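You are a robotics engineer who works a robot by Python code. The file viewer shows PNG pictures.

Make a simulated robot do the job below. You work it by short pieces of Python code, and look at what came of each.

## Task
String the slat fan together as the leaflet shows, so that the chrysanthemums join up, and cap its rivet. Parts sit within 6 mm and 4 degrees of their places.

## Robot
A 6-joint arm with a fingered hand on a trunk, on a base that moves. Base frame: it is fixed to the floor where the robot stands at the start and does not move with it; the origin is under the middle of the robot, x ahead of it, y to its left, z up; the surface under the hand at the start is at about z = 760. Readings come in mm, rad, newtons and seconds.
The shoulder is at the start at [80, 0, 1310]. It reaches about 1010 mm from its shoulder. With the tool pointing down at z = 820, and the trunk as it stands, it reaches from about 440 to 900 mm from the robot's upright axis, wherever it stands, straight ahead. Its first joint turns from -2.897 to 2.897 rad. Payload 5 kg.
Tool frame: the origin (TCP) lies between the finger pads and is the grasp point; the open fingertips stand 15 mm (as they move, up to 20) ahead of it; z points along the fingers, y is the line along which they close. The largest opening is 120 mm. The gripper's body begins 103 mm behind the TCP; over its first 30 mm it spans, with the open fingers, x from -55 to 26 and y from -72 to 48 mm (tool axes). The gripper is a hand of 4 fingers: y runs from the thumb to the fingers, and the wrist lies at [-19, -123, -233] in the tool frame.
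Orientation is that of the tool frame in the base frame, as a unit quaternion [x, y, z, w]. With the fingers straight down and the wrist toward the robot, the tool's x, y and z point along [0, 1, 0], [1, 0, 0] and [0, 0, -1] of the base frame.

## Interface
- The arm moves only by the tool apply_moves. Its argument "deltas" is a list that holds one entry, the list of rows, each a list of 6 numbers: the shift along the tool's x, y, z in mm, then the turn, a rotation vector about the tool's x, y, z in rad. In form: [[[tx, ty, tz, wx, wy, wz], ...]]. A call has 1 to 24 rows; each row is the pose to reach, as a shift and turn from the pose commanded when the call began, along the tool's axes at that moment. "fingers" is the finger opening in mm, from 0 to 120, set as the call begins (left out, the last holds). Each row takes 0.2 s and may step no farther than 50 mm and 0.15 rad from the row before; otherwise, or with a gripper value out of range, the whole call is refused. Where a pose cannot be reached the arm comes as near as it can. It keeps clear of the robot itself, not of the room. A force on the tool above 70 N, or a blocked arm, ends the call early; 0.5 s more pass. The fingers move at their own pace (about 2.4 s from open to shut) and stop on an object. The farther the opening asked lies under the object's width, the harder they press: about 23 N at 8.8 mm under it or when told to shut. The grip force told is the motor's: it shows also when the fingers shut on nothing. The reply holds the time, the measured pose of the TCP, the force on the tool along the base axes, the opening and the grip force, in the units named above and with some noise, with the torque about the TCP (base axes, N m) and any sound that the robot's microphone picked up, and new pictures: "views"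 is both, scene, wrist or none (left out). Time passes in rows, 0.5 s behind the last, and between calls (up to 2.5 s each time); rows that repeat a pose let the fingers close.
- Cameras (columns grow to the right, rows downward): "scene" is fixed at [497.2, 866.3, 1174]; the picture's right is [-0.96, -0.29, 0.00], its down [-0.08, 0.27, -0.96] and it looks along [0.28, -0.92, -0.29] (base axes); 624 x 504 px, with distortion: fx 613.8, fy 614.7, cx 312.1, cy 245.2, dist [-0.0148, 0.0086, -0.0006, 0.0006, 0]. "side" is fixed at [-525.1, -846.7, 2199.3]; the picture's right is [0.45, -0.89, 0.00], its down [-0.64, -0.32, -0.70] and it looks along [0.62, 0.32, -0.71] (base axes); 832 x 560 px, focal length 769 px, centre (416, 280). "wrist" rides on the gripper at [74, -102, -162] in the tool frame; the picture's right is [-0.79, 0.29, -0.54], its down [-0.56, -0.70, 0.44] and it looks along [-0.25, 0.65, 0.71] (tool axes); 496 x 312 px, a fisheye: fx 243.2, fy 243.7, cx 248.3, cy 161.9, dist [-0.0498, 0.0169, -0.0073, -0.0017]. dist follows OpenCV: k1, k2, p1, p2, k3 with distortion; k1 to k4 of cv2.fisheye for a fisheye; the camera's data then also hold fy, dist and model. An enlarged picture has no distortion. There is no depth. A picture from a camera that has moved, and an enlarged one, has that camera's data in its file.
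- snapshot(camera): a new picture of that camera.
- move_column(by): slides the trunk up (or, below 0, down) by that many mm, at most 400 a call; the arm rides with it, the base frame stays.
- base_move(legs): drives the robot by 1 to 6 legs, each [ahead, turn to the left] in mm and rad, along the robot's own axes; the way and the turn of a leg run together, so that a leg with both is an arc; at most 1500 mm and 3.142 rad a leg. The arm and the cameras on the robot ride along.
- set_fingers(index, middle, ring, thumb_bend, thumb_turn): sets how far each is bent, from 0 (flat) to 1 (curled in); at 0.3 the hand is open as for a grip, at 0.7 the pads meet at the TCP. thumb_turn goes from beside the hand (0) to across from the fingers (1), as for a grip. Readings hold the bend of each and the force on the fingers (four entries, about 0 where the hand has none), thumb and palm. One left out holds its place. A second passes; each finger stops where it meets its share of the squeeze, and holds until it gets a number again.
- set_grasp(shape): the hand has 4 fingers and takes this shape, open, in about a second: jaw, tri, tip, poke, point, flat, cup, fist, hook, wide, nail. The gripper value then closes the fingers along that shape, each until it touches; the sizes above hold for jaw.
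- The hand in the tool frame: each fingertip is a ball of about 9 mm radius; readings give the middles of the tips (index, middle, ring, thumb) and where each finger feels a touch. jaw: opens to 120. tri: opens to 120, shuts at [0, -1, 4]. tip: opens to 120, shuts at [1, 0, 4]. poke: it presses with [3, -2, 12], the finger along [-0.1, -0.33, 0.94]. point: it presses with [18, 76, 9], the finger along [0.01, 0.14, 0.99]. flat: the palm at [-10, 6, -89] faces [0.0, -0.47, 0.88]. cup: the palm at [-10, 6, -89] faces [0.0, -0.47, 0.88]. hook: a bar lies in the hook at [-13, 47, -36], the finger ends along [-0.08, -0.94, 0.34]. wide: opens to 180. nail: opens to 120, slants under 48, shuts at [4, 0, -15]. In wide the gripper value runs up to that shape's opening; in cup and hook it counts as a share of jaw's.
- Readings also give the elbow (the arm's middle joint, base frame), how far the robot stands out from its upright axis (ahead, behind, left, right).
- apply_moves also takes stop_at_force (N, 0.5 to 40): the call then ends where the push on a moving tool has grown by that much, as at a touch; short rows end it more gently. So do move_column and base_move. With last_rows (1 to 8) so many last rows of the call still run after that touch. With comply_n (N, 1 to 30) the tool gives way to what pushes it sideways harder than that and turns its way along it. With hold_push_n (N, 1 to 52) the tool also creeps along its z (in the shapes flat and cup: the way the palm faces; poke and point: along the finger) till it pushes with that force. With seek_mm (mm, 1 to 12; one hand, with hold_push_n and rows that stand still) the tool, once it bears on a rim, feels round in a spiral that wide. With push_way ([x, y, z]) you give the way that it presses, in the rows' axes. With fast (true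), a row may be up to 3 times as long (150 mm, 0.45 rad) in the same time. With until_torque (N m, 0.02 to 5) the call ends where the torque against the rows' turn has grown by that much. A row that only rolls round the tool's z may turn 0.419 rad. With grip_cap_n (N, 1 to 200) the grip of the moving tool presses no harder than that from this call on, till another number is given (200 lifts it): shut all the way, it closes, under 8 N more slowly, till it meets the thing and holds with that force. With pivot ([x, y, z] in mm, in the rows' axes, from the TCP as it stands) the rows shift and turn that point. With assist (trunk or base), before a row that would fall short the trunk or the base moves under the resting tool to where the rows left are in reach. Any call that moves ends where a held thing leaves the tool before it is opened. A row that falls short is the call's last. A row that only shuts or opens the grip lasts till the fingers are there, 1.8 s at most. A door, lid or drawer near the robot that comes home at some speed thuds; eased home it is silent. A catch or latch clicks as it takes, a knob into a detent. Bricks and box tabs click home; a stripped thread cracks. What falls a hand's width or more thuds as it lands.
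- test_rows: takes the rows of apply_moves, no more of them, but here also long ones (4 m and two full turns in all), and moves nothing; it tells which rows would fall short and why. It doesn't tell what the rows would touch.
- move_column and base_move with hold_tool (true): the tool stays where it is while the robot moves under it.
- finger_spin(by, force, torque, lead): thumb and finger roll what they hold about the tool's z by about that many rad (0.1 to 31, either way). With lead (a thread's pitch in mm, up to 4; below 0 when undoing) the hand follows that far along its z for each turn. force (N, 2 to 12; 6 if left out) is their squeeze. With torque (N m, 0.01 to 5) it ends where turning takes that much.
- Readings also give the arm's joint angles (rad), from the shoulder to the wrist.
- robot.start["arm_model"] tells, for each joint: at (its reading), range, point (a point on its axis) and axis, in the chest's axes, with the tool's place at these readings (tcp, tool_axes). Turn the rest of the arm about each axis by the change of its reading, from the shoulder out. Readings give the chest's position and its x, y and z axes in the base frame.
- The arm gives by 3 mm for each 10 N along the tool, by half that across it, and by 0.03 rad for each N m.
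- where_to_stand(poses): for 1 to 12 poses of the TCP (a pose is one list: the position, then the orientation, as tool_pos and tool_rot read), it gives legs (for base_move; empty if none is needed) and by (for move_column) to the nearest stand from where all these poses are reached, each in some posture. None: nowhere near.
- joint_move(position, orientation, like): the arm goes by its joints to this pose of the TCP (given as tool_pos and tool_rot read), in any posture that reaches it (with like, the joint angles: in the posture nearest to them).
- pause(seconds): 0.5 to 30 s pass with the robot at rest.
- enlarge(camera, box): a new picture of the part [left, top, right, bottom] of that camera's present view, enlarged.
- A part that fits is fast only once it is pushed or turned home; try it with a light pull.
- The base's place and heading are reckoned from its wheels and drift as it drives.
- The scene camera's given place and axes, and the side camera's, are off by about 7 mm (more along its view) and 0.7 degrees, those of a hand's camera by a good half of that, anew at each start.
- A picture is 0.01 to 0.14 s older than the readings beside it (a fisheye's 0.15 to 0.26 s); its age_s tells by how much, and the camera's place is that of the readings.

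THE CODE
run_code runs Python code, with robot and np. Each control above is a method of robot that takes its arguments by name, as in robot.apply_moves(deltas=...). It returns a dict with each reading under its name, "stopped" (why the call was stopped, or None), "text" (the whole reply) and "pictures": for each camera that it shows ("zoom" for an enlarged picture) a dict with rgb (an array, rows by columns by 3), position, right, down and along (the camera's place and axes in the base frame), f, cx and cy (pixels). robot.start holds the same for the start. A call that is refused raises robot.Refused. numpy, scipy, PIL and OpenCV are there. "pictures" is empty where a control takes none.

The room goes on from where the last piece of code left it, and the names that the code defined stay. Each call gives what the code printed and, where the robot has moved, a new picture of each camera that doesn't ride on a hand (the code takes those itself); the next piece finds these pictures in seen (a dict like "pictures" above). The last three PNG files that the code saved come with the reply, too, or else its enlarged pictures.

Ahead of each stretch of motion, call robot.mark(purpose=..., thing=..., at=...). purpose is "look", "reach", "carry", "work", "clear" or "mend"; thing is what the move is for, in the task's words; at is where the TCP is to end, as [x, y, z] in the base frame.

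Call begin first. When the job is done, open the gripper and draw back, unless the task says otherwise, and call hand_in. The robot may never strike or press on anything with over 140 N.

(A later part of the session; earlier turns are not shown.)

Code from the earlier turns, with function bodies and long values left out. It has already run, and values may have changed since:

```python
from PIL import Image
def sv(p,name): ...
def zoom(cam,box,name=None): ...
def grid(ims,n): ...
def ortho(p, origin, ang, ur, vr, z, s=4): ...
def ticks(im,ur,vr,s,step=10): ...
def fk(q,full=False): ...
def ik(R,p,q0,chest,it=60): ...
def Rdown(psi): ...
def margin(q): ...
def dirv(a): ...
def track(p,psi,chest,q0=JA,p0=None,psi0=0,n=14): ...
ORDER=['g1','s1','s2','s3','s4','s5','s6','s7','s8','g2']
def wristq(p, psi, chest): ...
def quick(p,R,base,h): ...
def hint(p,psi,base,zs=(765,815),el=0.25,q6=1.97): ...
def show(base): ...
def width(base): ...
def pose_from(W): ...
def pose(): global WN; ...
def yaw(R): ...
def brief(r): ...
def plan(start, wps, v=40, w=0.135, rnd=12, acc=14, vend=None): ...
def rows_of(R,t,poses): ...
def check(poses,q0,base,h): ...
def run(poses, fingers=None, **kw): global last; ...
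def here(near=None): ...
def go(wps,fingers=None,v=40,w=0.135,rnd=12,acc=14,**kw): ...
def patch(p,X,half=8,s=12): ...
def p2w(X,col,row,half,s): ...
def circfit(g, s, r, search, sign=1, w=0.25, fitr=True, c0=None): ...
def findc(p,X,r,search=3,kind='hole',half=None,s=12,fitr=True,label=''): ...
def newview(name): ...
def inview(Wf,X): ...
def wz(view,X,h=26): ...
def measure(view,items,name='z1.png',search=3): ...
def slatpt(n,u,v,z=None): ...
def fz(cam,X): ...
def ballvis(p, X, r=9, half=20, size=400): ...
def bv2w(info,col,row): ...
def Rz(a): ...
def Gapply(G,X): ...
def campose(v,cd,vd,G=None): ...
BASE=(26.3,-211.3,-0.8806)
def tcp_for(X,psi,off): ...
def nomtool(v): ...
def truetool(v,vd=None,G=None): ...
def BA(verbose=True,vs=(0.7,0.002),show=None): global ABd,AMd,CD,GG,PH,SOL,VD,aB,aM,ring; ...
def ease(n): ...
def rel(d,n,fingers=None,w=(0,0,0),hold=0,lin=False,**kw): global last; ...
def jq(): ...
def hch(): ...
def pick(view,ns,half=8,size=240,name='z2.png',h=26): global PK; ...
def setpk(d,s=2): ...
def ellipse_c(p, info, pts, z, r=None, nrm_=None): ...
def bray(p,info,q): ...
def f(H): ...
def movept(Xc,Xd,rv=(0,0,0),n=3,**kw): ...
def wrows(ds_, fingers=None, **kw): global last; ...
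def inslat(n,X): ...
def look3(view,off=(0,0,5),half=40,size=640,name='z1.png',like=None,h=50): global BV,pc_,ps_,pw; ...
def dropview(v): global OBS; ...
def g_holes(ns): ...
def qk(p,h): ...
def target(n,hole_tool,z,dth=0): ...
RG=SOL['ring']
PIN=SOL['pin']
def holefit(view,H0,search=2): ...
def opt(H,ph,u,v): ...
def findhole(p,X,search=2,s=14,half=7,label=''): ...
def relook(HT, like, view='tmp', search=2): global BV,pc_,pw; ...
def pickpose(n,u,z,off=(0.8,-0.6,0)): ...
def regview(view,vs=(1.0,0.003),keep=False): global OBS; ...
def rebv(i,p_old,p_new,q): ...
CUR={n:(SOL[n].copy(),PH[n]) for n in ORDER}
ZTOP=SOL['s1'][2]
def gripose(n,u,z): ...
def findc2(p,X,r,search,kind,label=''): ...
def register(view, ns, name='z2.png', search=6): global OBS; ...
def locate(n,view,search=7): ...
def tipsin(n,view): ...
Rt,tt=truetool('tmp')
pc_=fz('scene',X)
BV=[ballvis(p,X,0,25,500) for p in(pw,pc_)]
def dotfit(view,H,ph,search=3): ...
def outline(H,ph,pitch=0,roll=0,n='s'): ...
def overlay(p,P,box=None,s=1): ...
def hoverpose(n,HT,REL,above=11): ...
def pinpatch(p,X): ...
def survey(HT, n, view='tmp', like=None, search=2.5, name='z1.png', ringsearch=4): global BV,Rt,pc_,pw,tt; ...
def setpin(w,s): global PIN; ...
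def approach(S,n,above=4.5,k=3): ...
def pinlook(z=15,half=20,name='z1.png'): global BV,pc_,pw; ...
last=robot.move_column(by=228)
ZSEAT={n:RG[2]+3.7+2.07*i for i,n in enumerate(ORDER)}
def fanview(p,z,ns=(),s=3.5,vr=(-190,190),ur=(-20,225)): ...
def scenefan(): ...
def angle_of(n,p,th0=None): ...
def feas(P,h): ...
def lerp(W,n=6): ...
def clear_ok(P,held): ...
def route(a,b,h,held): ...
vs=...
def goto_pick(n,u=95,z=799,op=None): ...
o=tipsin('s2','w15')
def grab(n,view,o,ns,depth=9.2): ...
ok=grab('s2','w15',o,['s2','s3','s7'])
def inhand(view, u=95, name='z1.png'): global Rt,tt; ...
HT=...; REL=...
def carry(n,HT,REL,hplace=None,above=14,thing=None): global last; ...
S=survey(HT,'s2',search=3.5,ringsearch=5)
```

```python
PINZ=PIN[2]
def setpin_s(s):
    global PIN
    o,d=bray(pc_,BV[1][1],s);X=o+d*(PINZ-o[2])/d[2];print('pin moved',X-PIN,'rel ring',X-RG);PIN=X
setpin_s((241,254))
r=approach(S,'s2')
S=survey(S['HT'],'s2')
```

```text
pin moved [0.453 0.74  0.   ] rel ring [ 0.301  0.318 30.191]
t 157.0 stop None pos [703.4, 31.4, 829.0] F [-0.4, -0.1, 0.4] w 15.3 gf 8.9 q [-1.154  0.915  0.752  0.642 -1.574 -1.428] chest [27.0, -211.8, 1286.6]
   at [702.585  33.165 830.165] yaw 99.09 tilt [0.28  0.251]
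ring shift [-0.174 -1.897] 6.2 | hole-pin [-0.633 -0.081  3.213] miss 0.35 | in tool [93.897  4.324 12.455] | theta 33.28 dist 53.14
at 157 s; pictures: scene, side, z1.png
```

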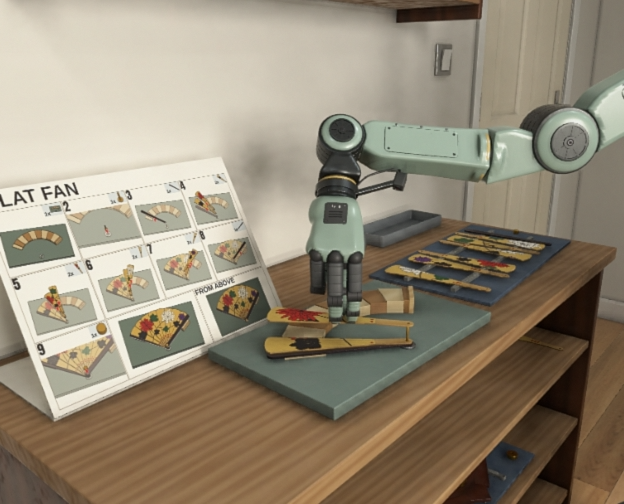

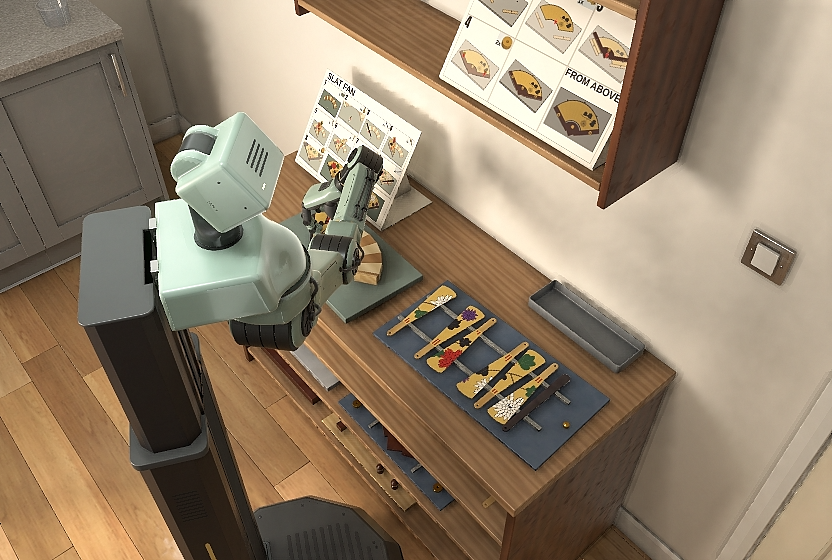

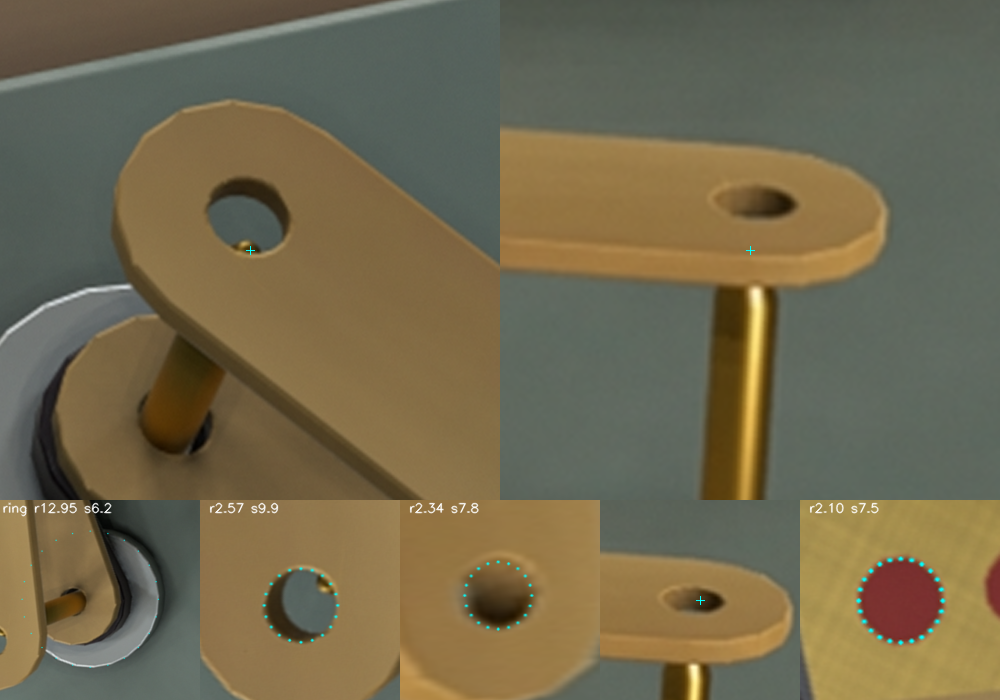

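```python
def thread(S,n,c,drift=(0,0),gap=2.4,f=1.5):
    dz=S['H'][2]-ZSEAT[n]-gap;c=np.r_[c,0];dr=np.r_[drift,0]
    zs=[1,3.5]+list(np.arange(7.5,dz-2.5,4.2))+[dz-1.5,dz]
    r=wrows([c+dr*z/dz+[0,0,-z] for z in zs],stop_at_force=f);print(last.get('touch'));pinlook(z=ZSEAT[n]-RG[2]+8,name='z2.png');return r
r=thread(S,'s2',(.3,.05),(-.4,-.2))
p=zoom('scene',[255,275,435,375],'z1.png')
```

```text
t 158.9 stop None pos [703.5, 30.2, 806.8] F [0.9, -0.2, -0.8] w 15.4 gf 9.1 q [-1.154  0.916  0.681  0.644 -1.518 -1.47 ] chest [26.9, -211.8, 1286.6]
   at [702.341  31.349 806.278] moved [ -0.244  -1.815 -23.887] yaw 99.08 tilt [0.439 0.176] None [1.1, 2.7, 0.0, 0.0, 4.0, 0.0]
[[16.4, 11.1, 13.4], [-17.1, 13.2, 13.2], None, [-6.1, -14.9, 12.4]]
expected hole-pin [ -0.488   0.244 -20.92 ] ring score 5.7
at 159 s; pictures: scene, side, z2.png, z1.png
```

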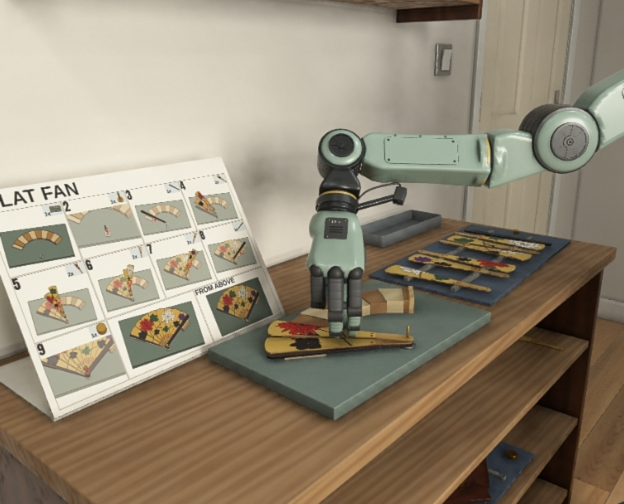

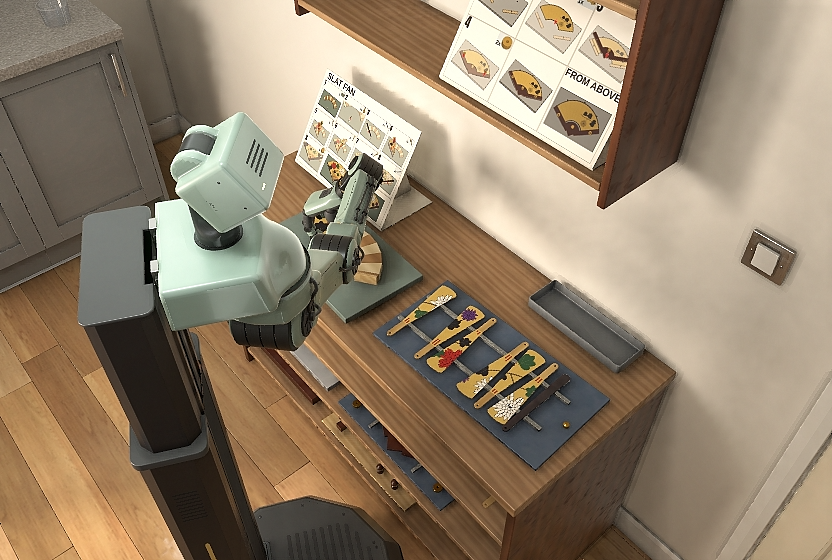

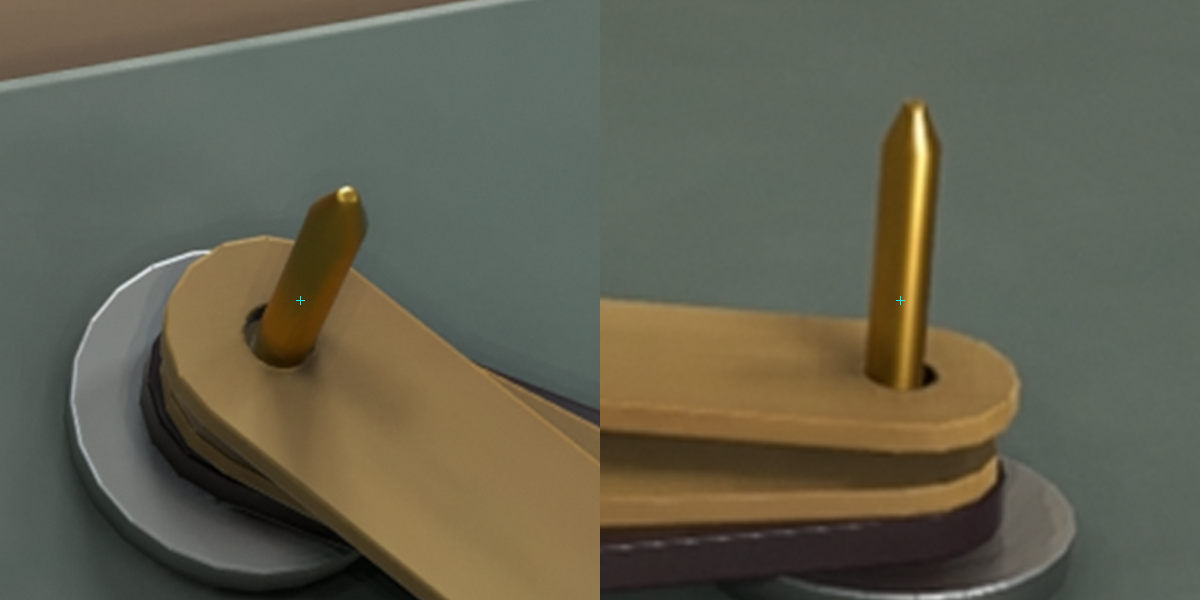

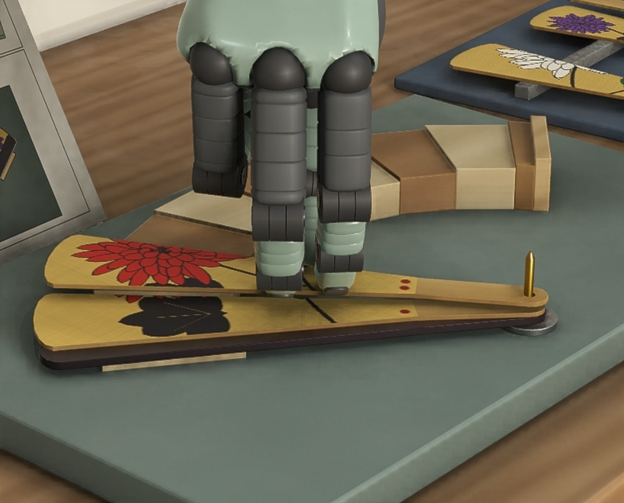

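```python
def release(n,thing=None):
    R,t=pose();robot.mark(purpose='clear',thing=thing or 'slat '+n[1],at=[float(t[0]),float(t[1]),float(t[2]+35)])
    wrows([(0,0,0)]*4,fingers=28);print(last['fingertips'],last.get('touch'))
release('s2')
for n in ORDER[3:9]:
    g=gripose(n,95,790);b=hoverpose(n,[94,3,12],3,14)
    print(n,hint(g,g[3],BASE,(787,813),el=0.3,q6=1.96),hint(b,b[3],BASE,(ZSEAT[n]+13,850),el=0.3,q6=1.96))
p=zoom('scene',[255,275,435,375],'z1.png')
```

```text
t 160.6 stop None pos [703.6, 30.2, 806.8] F [0.5, 0.1, 0.5] w 27.3 gf 0.1 q [-1.154  0.916  0.681  0.644 -1.518 -1.47 ] chest [27.0, -211.8, 1286.6]
   at [702.261  31.34  806.279] moved [-0.08  -0.009  0.001] yaw 99.09 tilt [0.448 0.172] [-0.07, -0.03, -0.09] [0.0, 0.0, 0.0, 0.0, 0.1, 0.0]
[[11.1, 22.5, 4.0], [-12.1, 23.1, 4.1], [-32.9, -8.3, -64.8], [-0.6, -23.8, 3.6]] None
s3 (1360, 1550) (1060, 1380)
s4 (1400, 1500) (1060, 1450)
s5 (1280, 1550) (1070, 1500)
s6 (1250, 1550) (1080, 1550)
s7 (1320, 1550) (1100, 1550)
s8 (1330, 1550) (1120, 1550)
at 161 s; pictures: scene, side, z1.png
```

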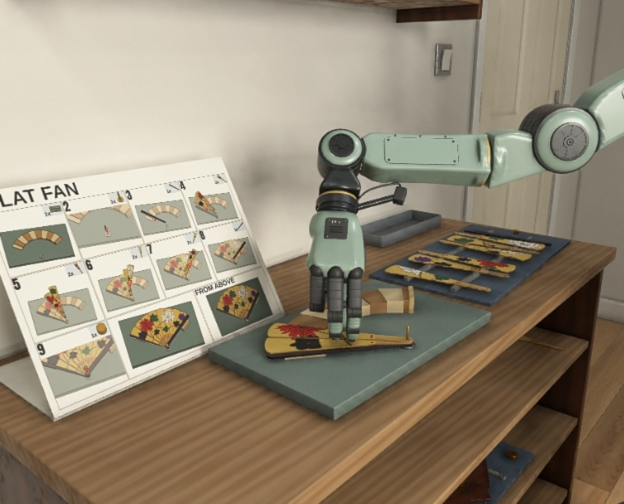

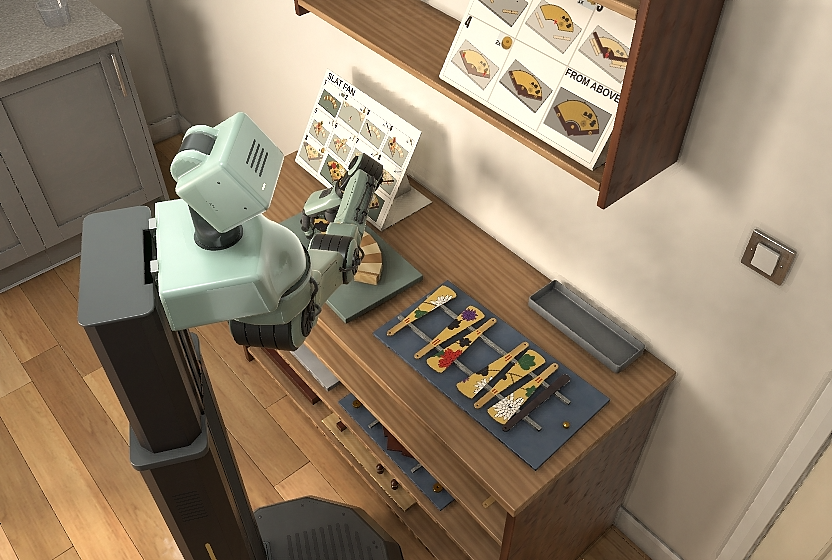

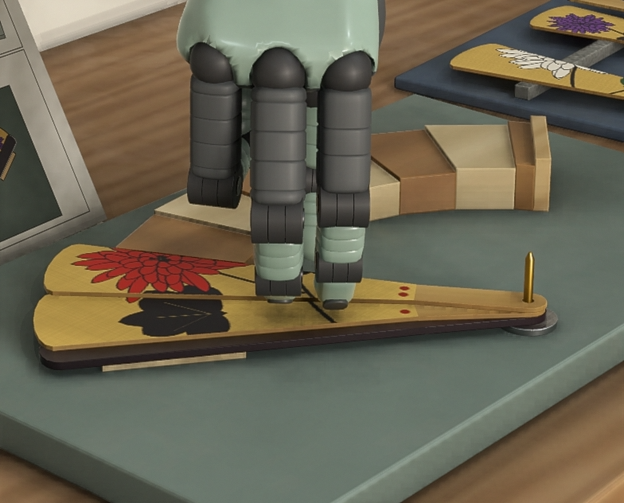

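```python
last=robot.move_column(by=80);brief(last)
vs=locate('s3','side',8)+locate('s8','side',8)+locate('s5','side',8)
r=goto_pick('s3')
register('w16',['s3','s7','s6']);o=tipsin('s3','w16')
def fancheck(n,name='z1.png'):
    PF=scenefan();Image.fromarray(fanview(PF,ZSEAT[n],[n],3.5)).save(name)
fancheck('s2')
```

```text
t 162.1 stop None pos [702.6, 30.1, 885.2] F [0.6, 0.2, -0.7] w 27.3 gf 0.1 q [-1.154  0.915  0.686  0.644 -1.522 -1.468] chest [26.8, -212.2, 1364.8]
s3 moved [ 0.008 -0.001  0.   ] turn 0.00 dist 52.94 13.6 8.8 ok
s8 moved [-0.008 -0.011  0.   ] turn 0.01 dist 53.14 12.9 9.5 ok
s5 moved [ 0. -0.  0.] turn 0.00 dist 53.11 13.1 9.4 ok
30 {'margin': np.float64(0.08), 'elbow': np.float64(0.74), 'err': np.float64(0.0001), 'q': array([-0.783,  0.294,  0.   ,  1.524, -0.669, -1.906,  1.603])}
t 169.3 stop None pos [550.9, -444.8, 798.9] F [0.8, 0.1, 0.9] w 27.3 gf 0.0 q [-0.784  0.3    1.515 -0.668 -1.908  1.602] chest [26.6, -212.4, 1364.8]
   at [ 547.663 -443.87   798.962] yaw -108.95 tilt [-0.296  0.049]
w16 reg [ 0.486 -0.064 -0.529  0.812 -1.015  8.99 ] res max 0.3
w16 reg [ 0.357  0.026 -0.538  0.507 -1.733  9.035] res max 0.4
tips u,v,z [[80.9, -22.5, 15.3], [104.0, -24.5, 15.3], [95.3, 23.0, 15.7]] beyond edge [10.7 10.   9.5] yaw rel 3.4 tcp z over top 19.3
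at 169 s; pictures: scene, side, z2.png, z1.png
```

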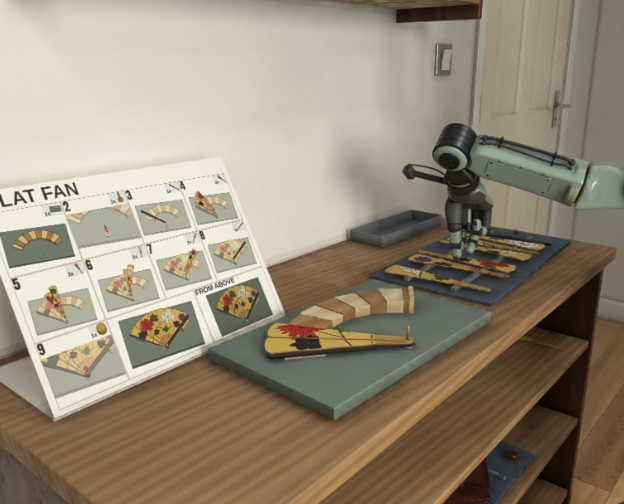

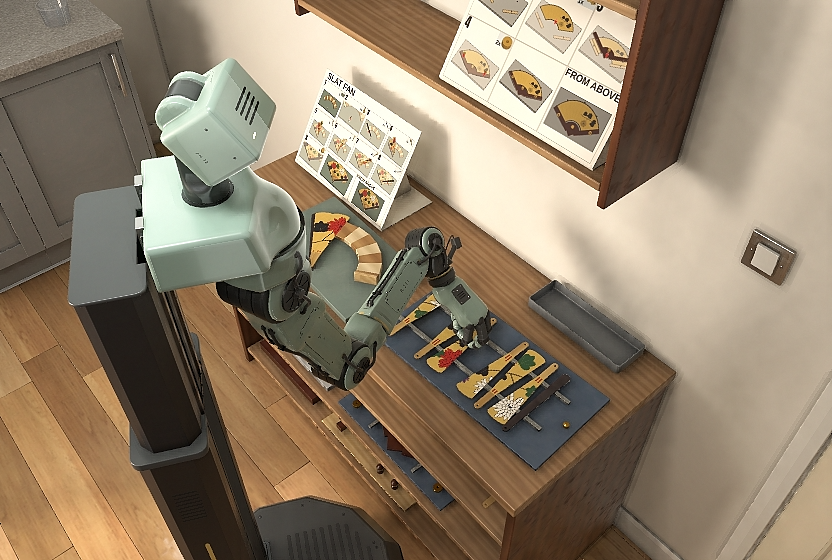

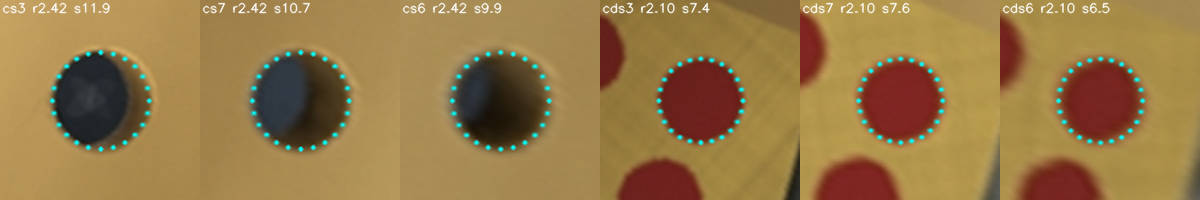

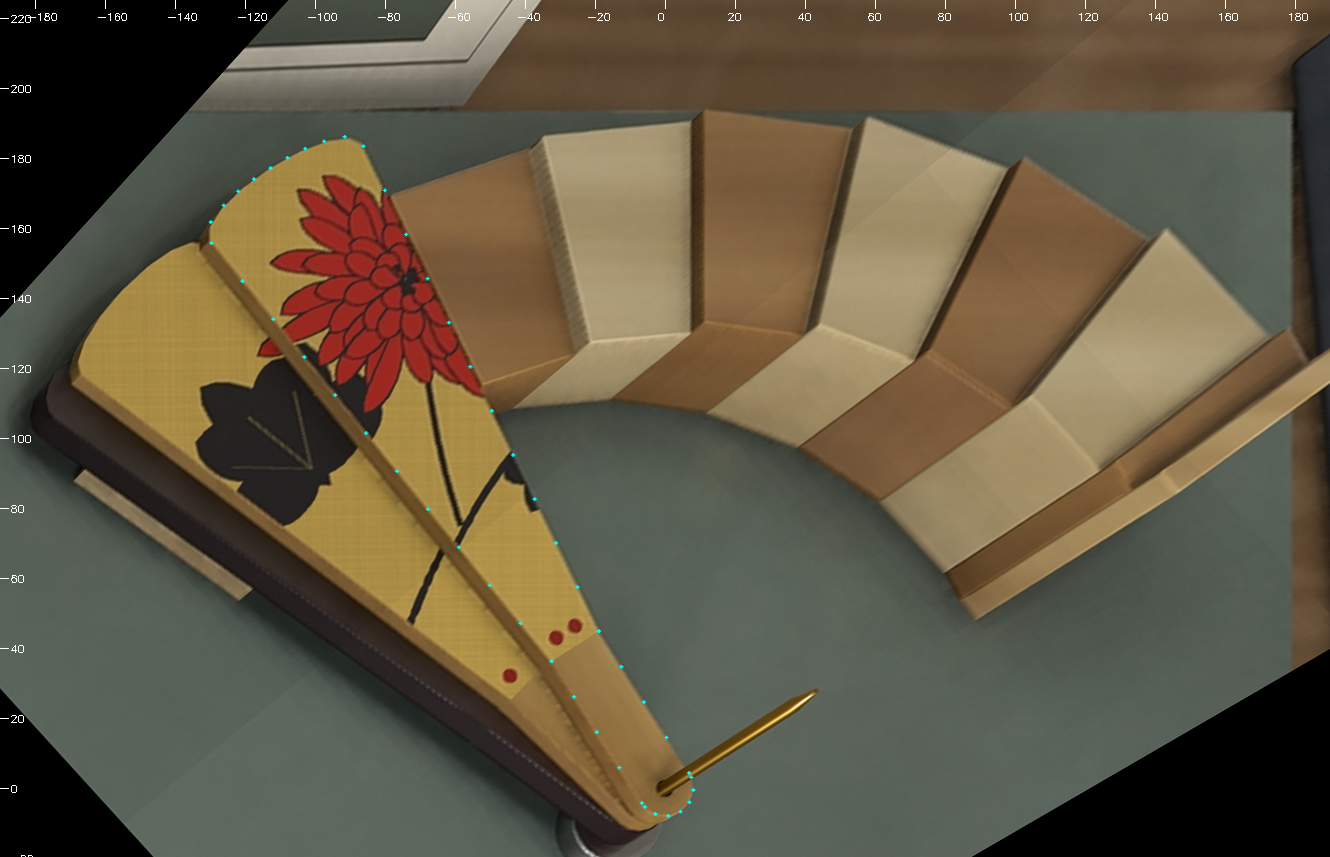

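```python
BIAS=0.9
def pickup(n,view,o,ns):
    global HT,REL
    ok=grab(n,view,o,ns);print('grip ok',ok)
    if ok:
        b=hoverpose(n,[94,3,12],3,14)
        robot.mark(purpose='carry',thing='slat '+n[1],at=[float(b[0]),float(b[1]),float(ZSEAT[n]+14)])
        wrows([(0,0,3),(0,0,9),(0,0,16),(0,0,22),(0,0,24)]);print(last.get('touch'))
        HT,REL=inhand(view);R,t=pose();sv(fz('scene',t+[0,0,-10]),'z3.png')
    return ok
ok=pickup('s3','w16',o,['s3','s7','s6'])
```

```text
t 170.4 stop None pos [550.1, -444.0, 790.0] F [0.6, -0.5, 0.9] w 27.3 gf 0.0 q [-0.784  0.3    1.491 -0.663 -1.888  1.62 ] chest [26.4, -212.4, 1364.8]
   at [ 549.258 -444.331  790.292] moved [ 1.595 -0.461 -8.669] yaw -108.90 tilt [-0.32   0.059] None [0.0, 0.0, 0.1, 0.1, 0.0, 0.0]
w16 reg [-0.12  -0.55  -0.333  0.92  -0.431 -1.055] res max 0.2
w16 reg [-0.246 -0.501 -0.342  0.741 -1.    -0.875] res max 0.3
tips u,v,z [[81.0, -22.5, 6.8], [104.1, -24.3, 6.8], [95.0, 23.1, 7.3]] beyond edge [10.7  9.8  9.7] yaw rel 2.9 tcp z over top 10.9
t 171.9 stop None pos [550.6, -443.8, 790.0] F [-0.3, 0.7, 4.1] w 15.7 gf 6.8 q [-0.784  0.3    1.489 -0.661 -1.887  1.621] chest [26.1, -213.3, 1364.9]
   at [ 548.48  -444.331  789.794] moved [-0.778  0.    -0.498] yaw -108.90 tilt [-0.206  0.131] [-0.05, -0.3, 3.16] [0.7, 1.8, 0.0, 0.1, 4.1, 0.0]
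[[11.6, 14.2, 4.1], [-12.8, 16.8, 3.8], [-32.7, -6.6, -71.6], [0.2, -13.6, 3.7]] [[11.4, 10.2, 12.5], [-14.0, 13.0, 13.3], None, [-0.8, -13.8, 11.9]]
grip ok True
t 173.2 stop None pos [549.4, -444.0, 812.8] F [0.5, 0.6, -0.9] w 14.3 gf 9.6 q [-0.785  0.305  1.548 -0.677 -1.937  1.578] chest [26.5, -213.4, 1364.9]
   at [ 547.659 -444.32   812.802] moved [-0.821  0.011 23.009] yaw -108.95 tilt [-0.227 -0.003] None [0.7, 4.1, 0.0, 0.0, 4.9, 0.0]
[[15.9, 12.4, 14.1], [-12.8, 14.3, 13.4], None, [-6.3, -14.0, 12.6]]
in hand [92.701  2.795 11.604] rel 1.72 dist 53.13 10.3 7.8
at 173 s; pictures: scene, side, z2.png, z1.png, z3.png
```

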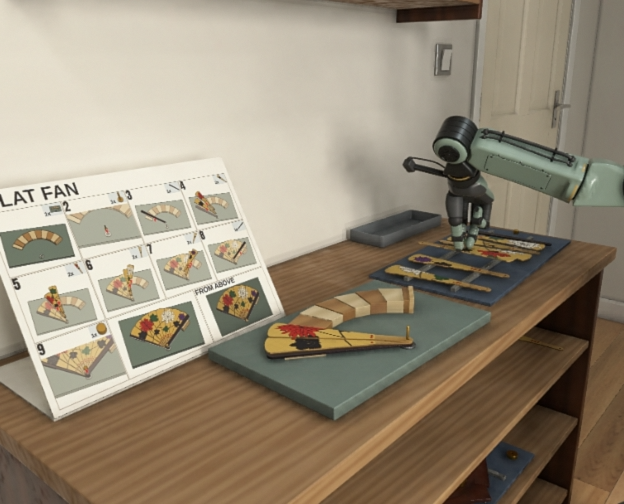

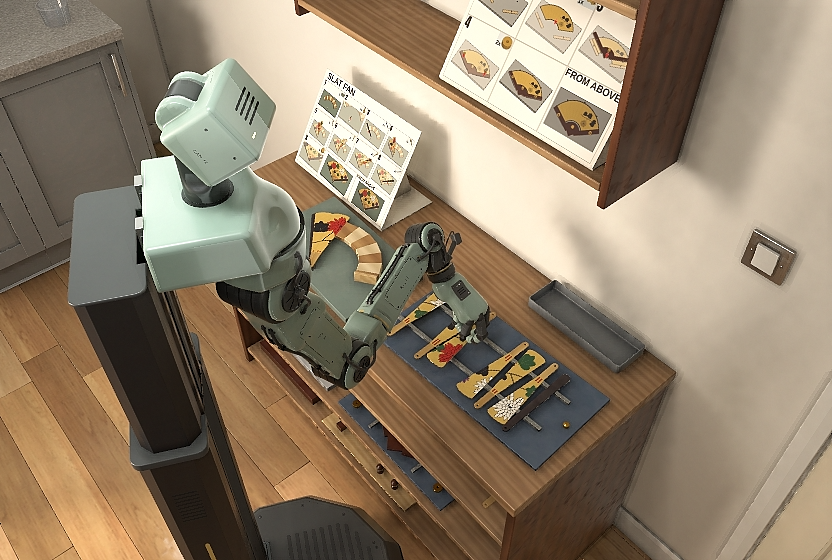

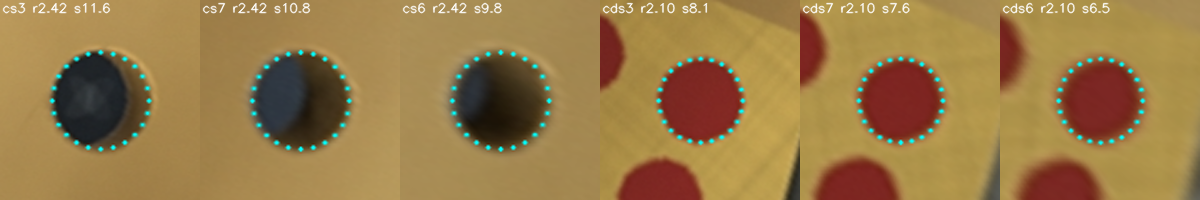

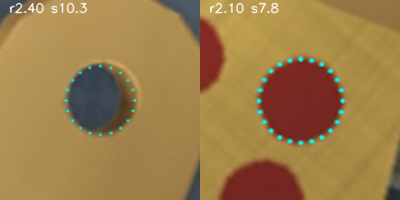

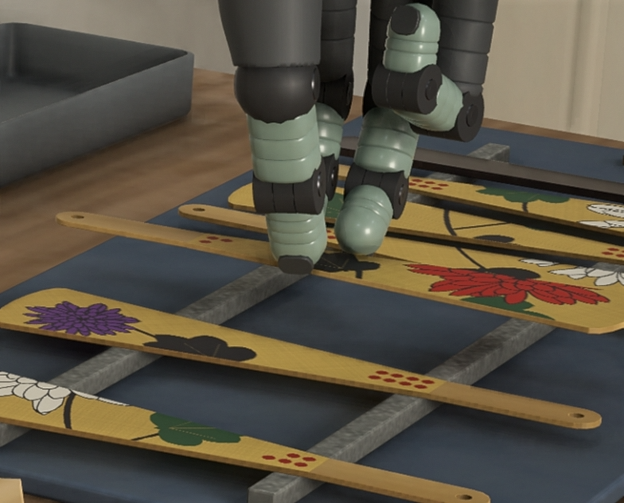

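```python
carry('s3',HT,REL,None,above=15)
S=survey(HT,'s3',search=3.5,ringsearch=5)
```

```text
hover [701.812  10.002 840.599  85.013] [0.63 1.4 ] [0.47 1.29]
via [array([ 593.905, -308.024,  825.341,  -70.158])]
31 {'margin': np.float64(0.08), 'elbow': np.float64(0.83), 'err': np.float64(0.0), 'q': array([-1.126,  0.772,  0.   ,  0.834,  0.615, -1.402, -1.281])}
t 180.3 stop None pos [704.6, 10.2, 840.8] F [0.7, 0.2, -0.8] w 14.2 gf 8.9 q [-1.126  0.773  0.833  0.621 -1.4   -1.279] chest [27.6, -211.9, 1364.2]
   at [702.284  11.495 841.839] yaw 84.60 tilt [-0.093  0.53 ]
[[16.4, 12.9, 13.4], [-13.9, 13.7, 13.8], None, [-6.1, -14.1, 12.0]] [0.8, 3.7, 0.1, 0.1, 4.7, 0.0]
ring shift [ 0.335 -1.507] 7.2 | hole-pin [ 0.934  0.919 16.37 ] miss 0.36 | in tool [92.652  2.959 11.732] | theta 19.55 dist 53.07
at 180 s; pictures: scene, side, z1.png
```

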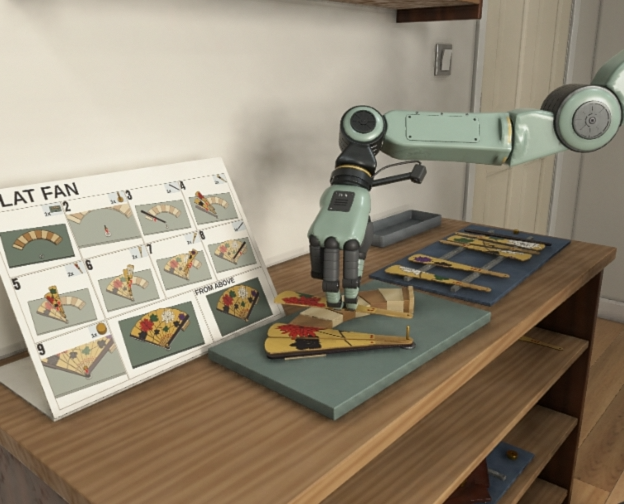

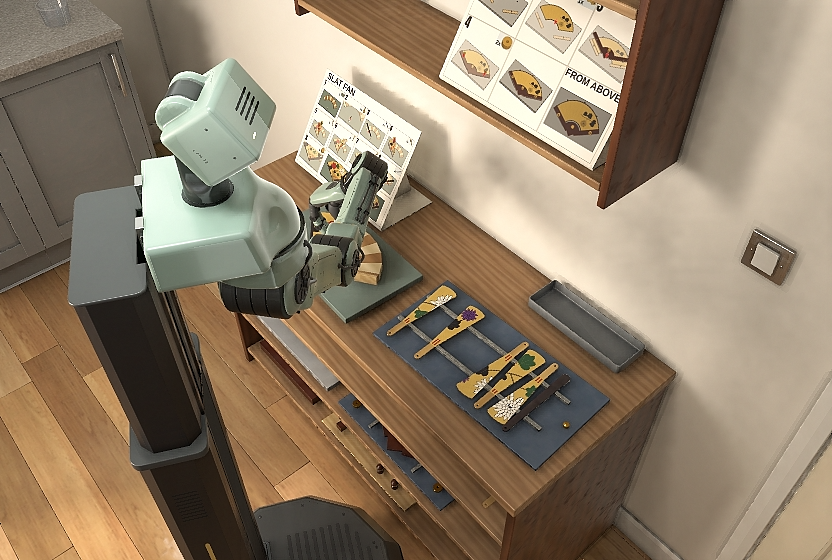

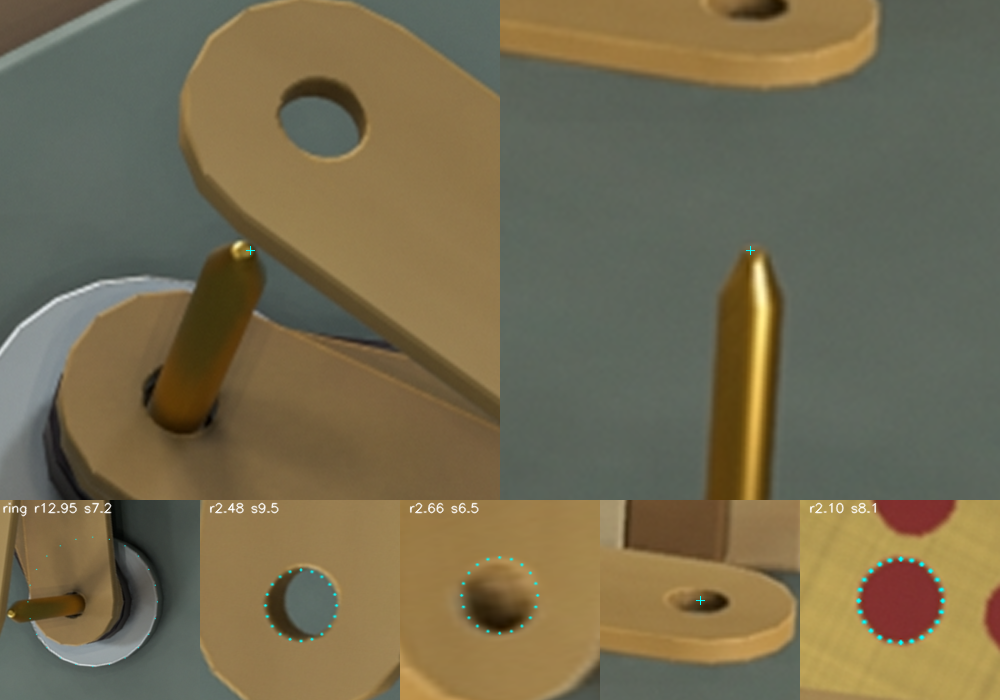

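```python
setpin((241,249),(255,249))
r=approach(S,'s3',above=5)
S=survey(S['HT'],'s3')
```

```text
pin moved [-0.383 -0.236  0.004] rel ring [-0.083  0.082 30.194] miss 0.11
t 181.1 stop None pos [701.9, 11.0, 829.4] F [0.6, -0.2, 0.5] w 14.2 gf 8.8 q [-1.127  0.784  0.778  0.621 -1.372 -1.312] chest [27.7, -211.8, 1364.2]
   at [700.98   12.136 828.966] yaw 85.39 tilt [-0.122  0.032]
ring shift [ 1.649 -1.271] 6.7 | hole-pin [0.859 0.063 4.356] miss 0.06 | in tool [92.915  2.338 10.815] | theta 20.43 dist 53.18
at 181 s; pictures: scene, side, z1.png
```

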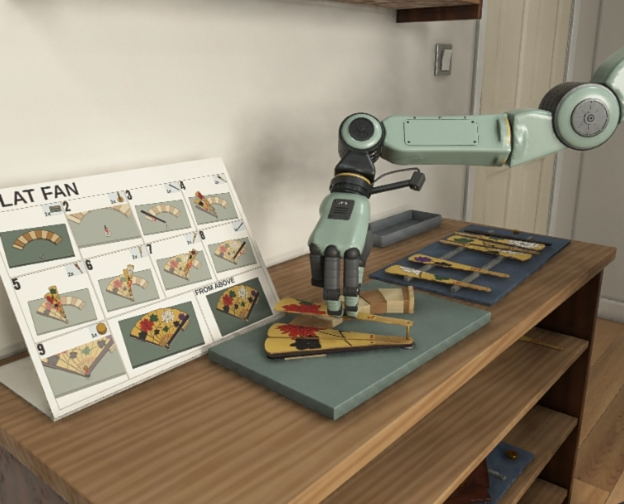

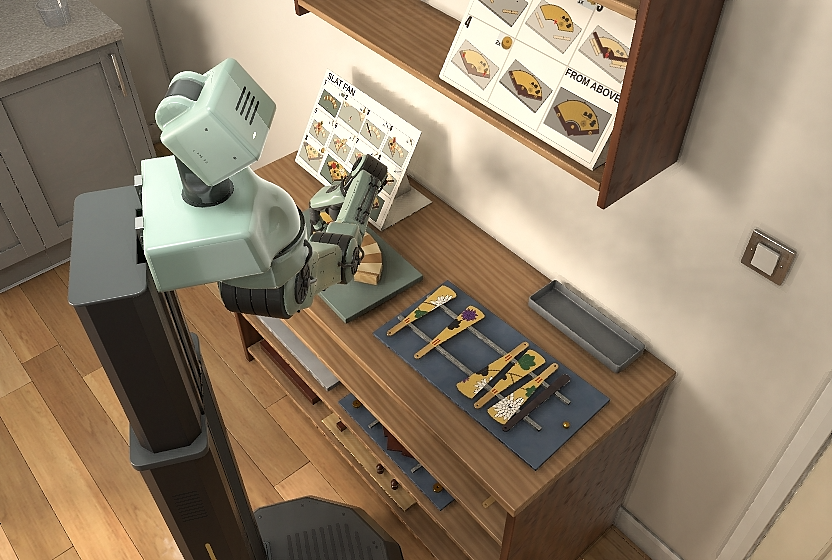

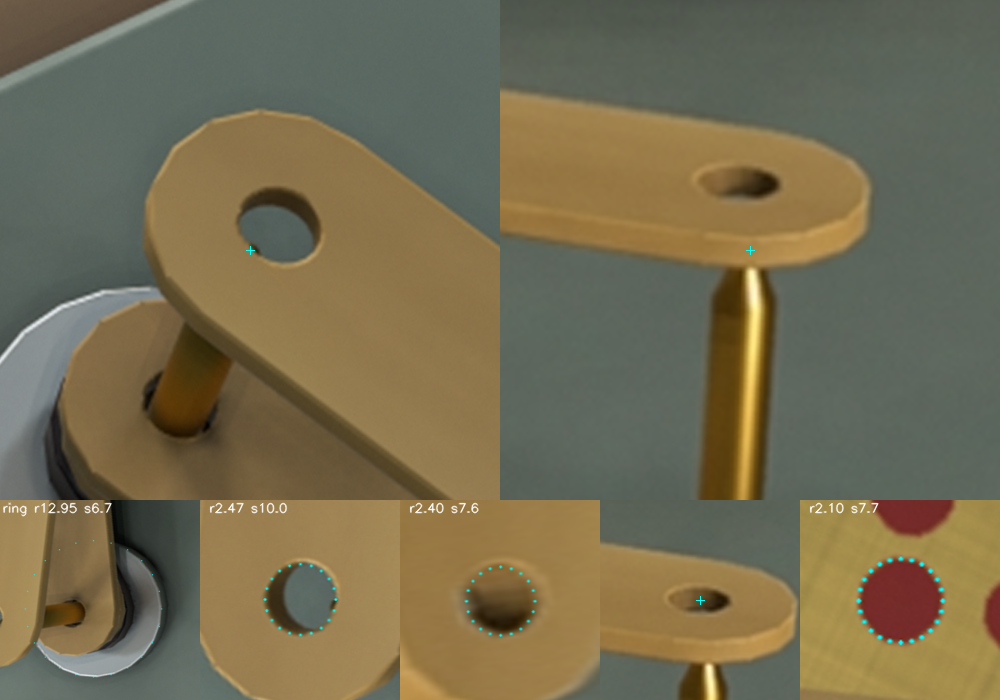

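```python
r=thread(S,'s3',(-.9,-.05),(0,0),gap=3.0)
p=zoom('scene',[255,275,435,375],'z1.png')
```

```text
t 183.0 stop None pos [700.2, 8.9, 807.4] F [1.0, 0.2, 0.1] w 14.2 gf 8.8 q [-1.126  0.794  0.693  0.632 -1.312 -1.36 ] chest [27.7, -211.7, 1364.2]
   at [700.44   11.252 806.376] moved [ -0.54   -0.884 -22.59 ] yaw 85.45 tilt [-0.031  0.079] None [0.9, 3.6, 0.0, 0.0, 4.9, 0.0]
[[16.2, 11.8, 13.5], [-12.8, 14.0, 14.2], None, [-5.2, -14.1, 13.1]]
expected hole-pin [ -0.992  -1.135 -18.374] ring score 6.4
at 183 s; pictures: scene, side, z2.png, z1.png
```

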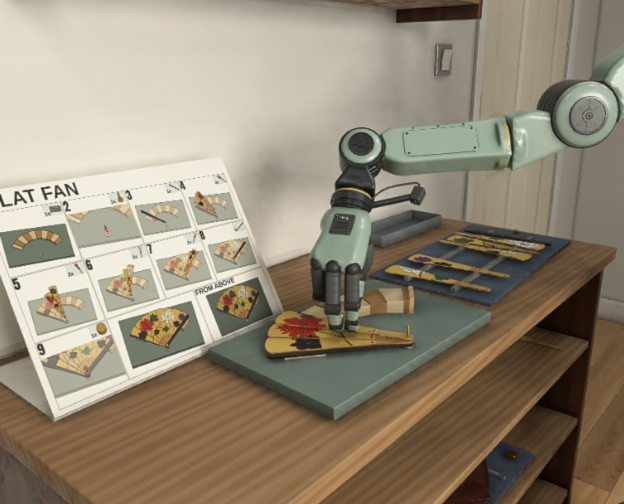

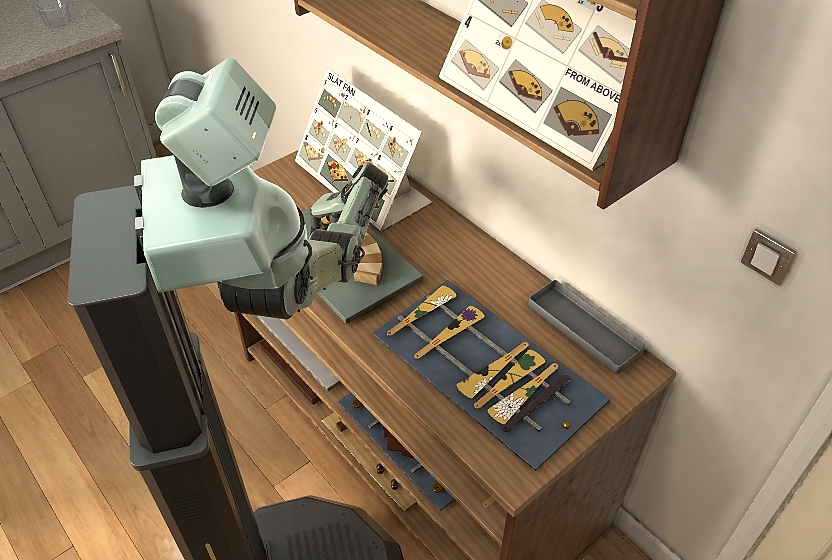

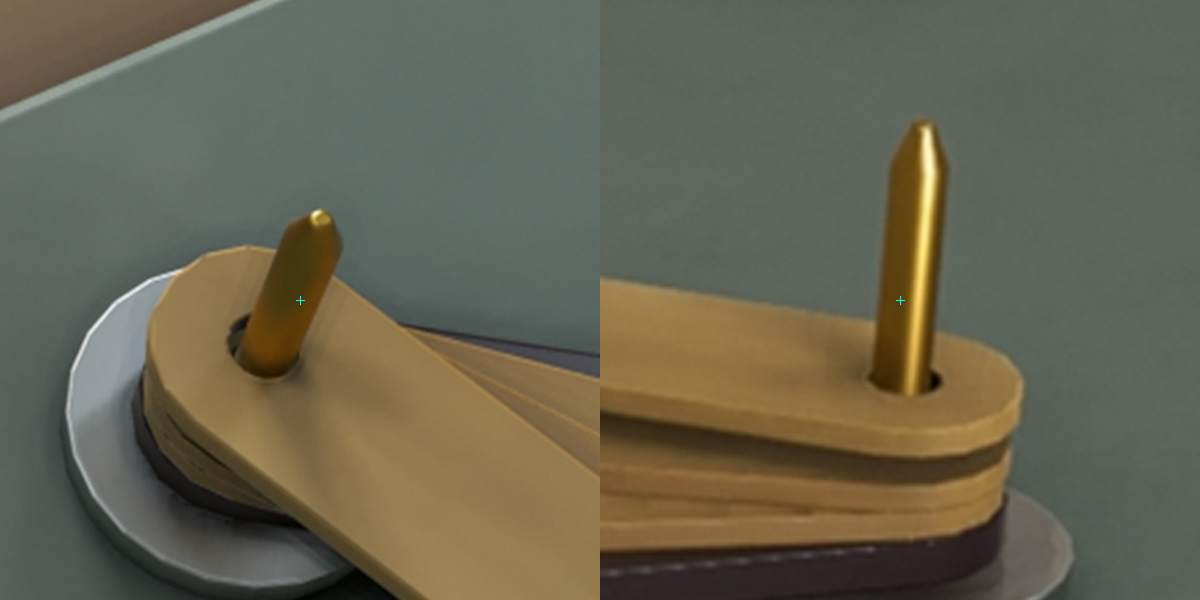

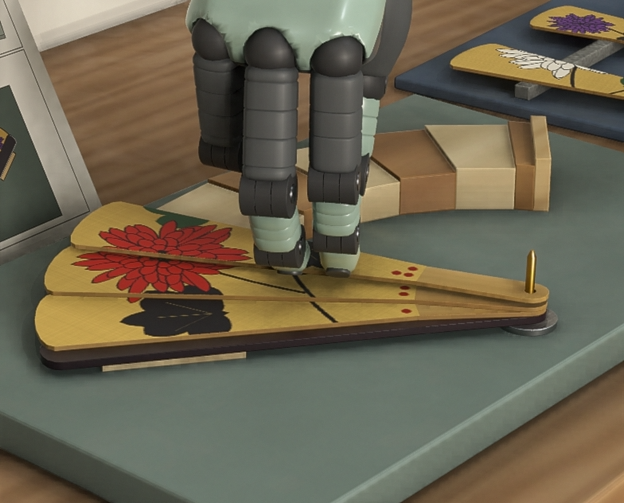

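```python
release('s3')
last=robot.move_column(by=46);brief(last)
vs=locate('s4','side',8)+locate('s7','side',8)+locate('s6','side',8)+locate('s8','side',8)
r=goto_pick('s4')
register('w17',['s4','s8']);o=tipsin('s4','w17')
fancheck('s3')
p=wz('w17',opt(*CUR['s4'],60,0),80)
im=ortho(p,CUR['s4'][0],np.radians(CUR['s4'][1]),(-15,130),(-60,60),ZTOP,4)
Image.fromarray(ticks(im,(-15,130),(-60,60),4,10)).save('z3.png')
```

```text
t 184.6 stop None pos [700.1, 9.1, 807.5] F [0.2, 0.4, -0.1] w 28.4 gf 0.1 q [-1.126  0.794  0.693  0.632 -1.312 -1.36 ] chest [27.7, -211.7, 1364.2]
   at [700.33   11.456 806.473] moved [-0.11   0.204  0.097] yaw 85.47 tilt [-0.018  0.066] [-0.05, 0.03, 0.0] [0.1, 0.0, 0.0, 0.0, 0.0, 0.0]
[[11.5, 23.0, 4.8], [-11.3, 23.8, 3.6], [-32.5, -7.5, -65.0], [-0.8, -23.4, 3.1]] None
t 185.7 stop None pos [701.5, 11.0, 852.1] F [0.1, 0.7, 0.4] w 28.6 gf 0.0 q [-1.127  0.792  0.703  0.63  -1.319 -1.354] chest [26.8, -212.3, 1407.6]
s4 moved [ 0.008 -0.008  0.   ] turn -0.00 dist 53.08 12.7 8.5 ok
s7 moved [-0.     0.038  0.   ] turn 0.05 dist 52.89 14.2 8.7 ok
s6 moved [-0.002  0.     0.   ] turn -0.00 dist 52.87 14.9 9.0 ok
s8 moved [0.003 0.001 0.   ] turn -0.01 dist 53.14 12.9 9.9 ok
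19 {'margin': np.float64(0.09), 'elbow': np.float64(0.75), 'err': np.float64(0.0001), 'q': array([-0.04 ,  0.484,  0.   ,  1.102,  0.584, -1.883, -1.983])}
t 190.0 stop None pos [478.4, -575.4, 797.3] F [0.2, -0.4, -0.5] w 28.6 gf 0.2 q [-0.042  0.503  1.066  0.581 -1.869 -1.998] chest [26.4, -212.3, 1407.6]
   at [ 479.006 -572.396  796.442] yaw 71.44 tilt [0.177 0.105]
w17 reg [-0.819 -3.028  1.14   3.885 -0.845  0.125] res max 0.3
w17 reg [-0.446 -3.239  0.51   6.107  1.426 -0.033] res max 0.8
tips u,v,z [[86.8, -20.3, 13.8], [109.5, -22.4, 15.0], [101.8, 25.4, 15.1]] beyond edge [ 7.8  7.3 11.1] yaw rel 3.3 tcp z over top 18.4
at 190 s; pictures: scene, side, z2.png, z1.png, z3.png
```

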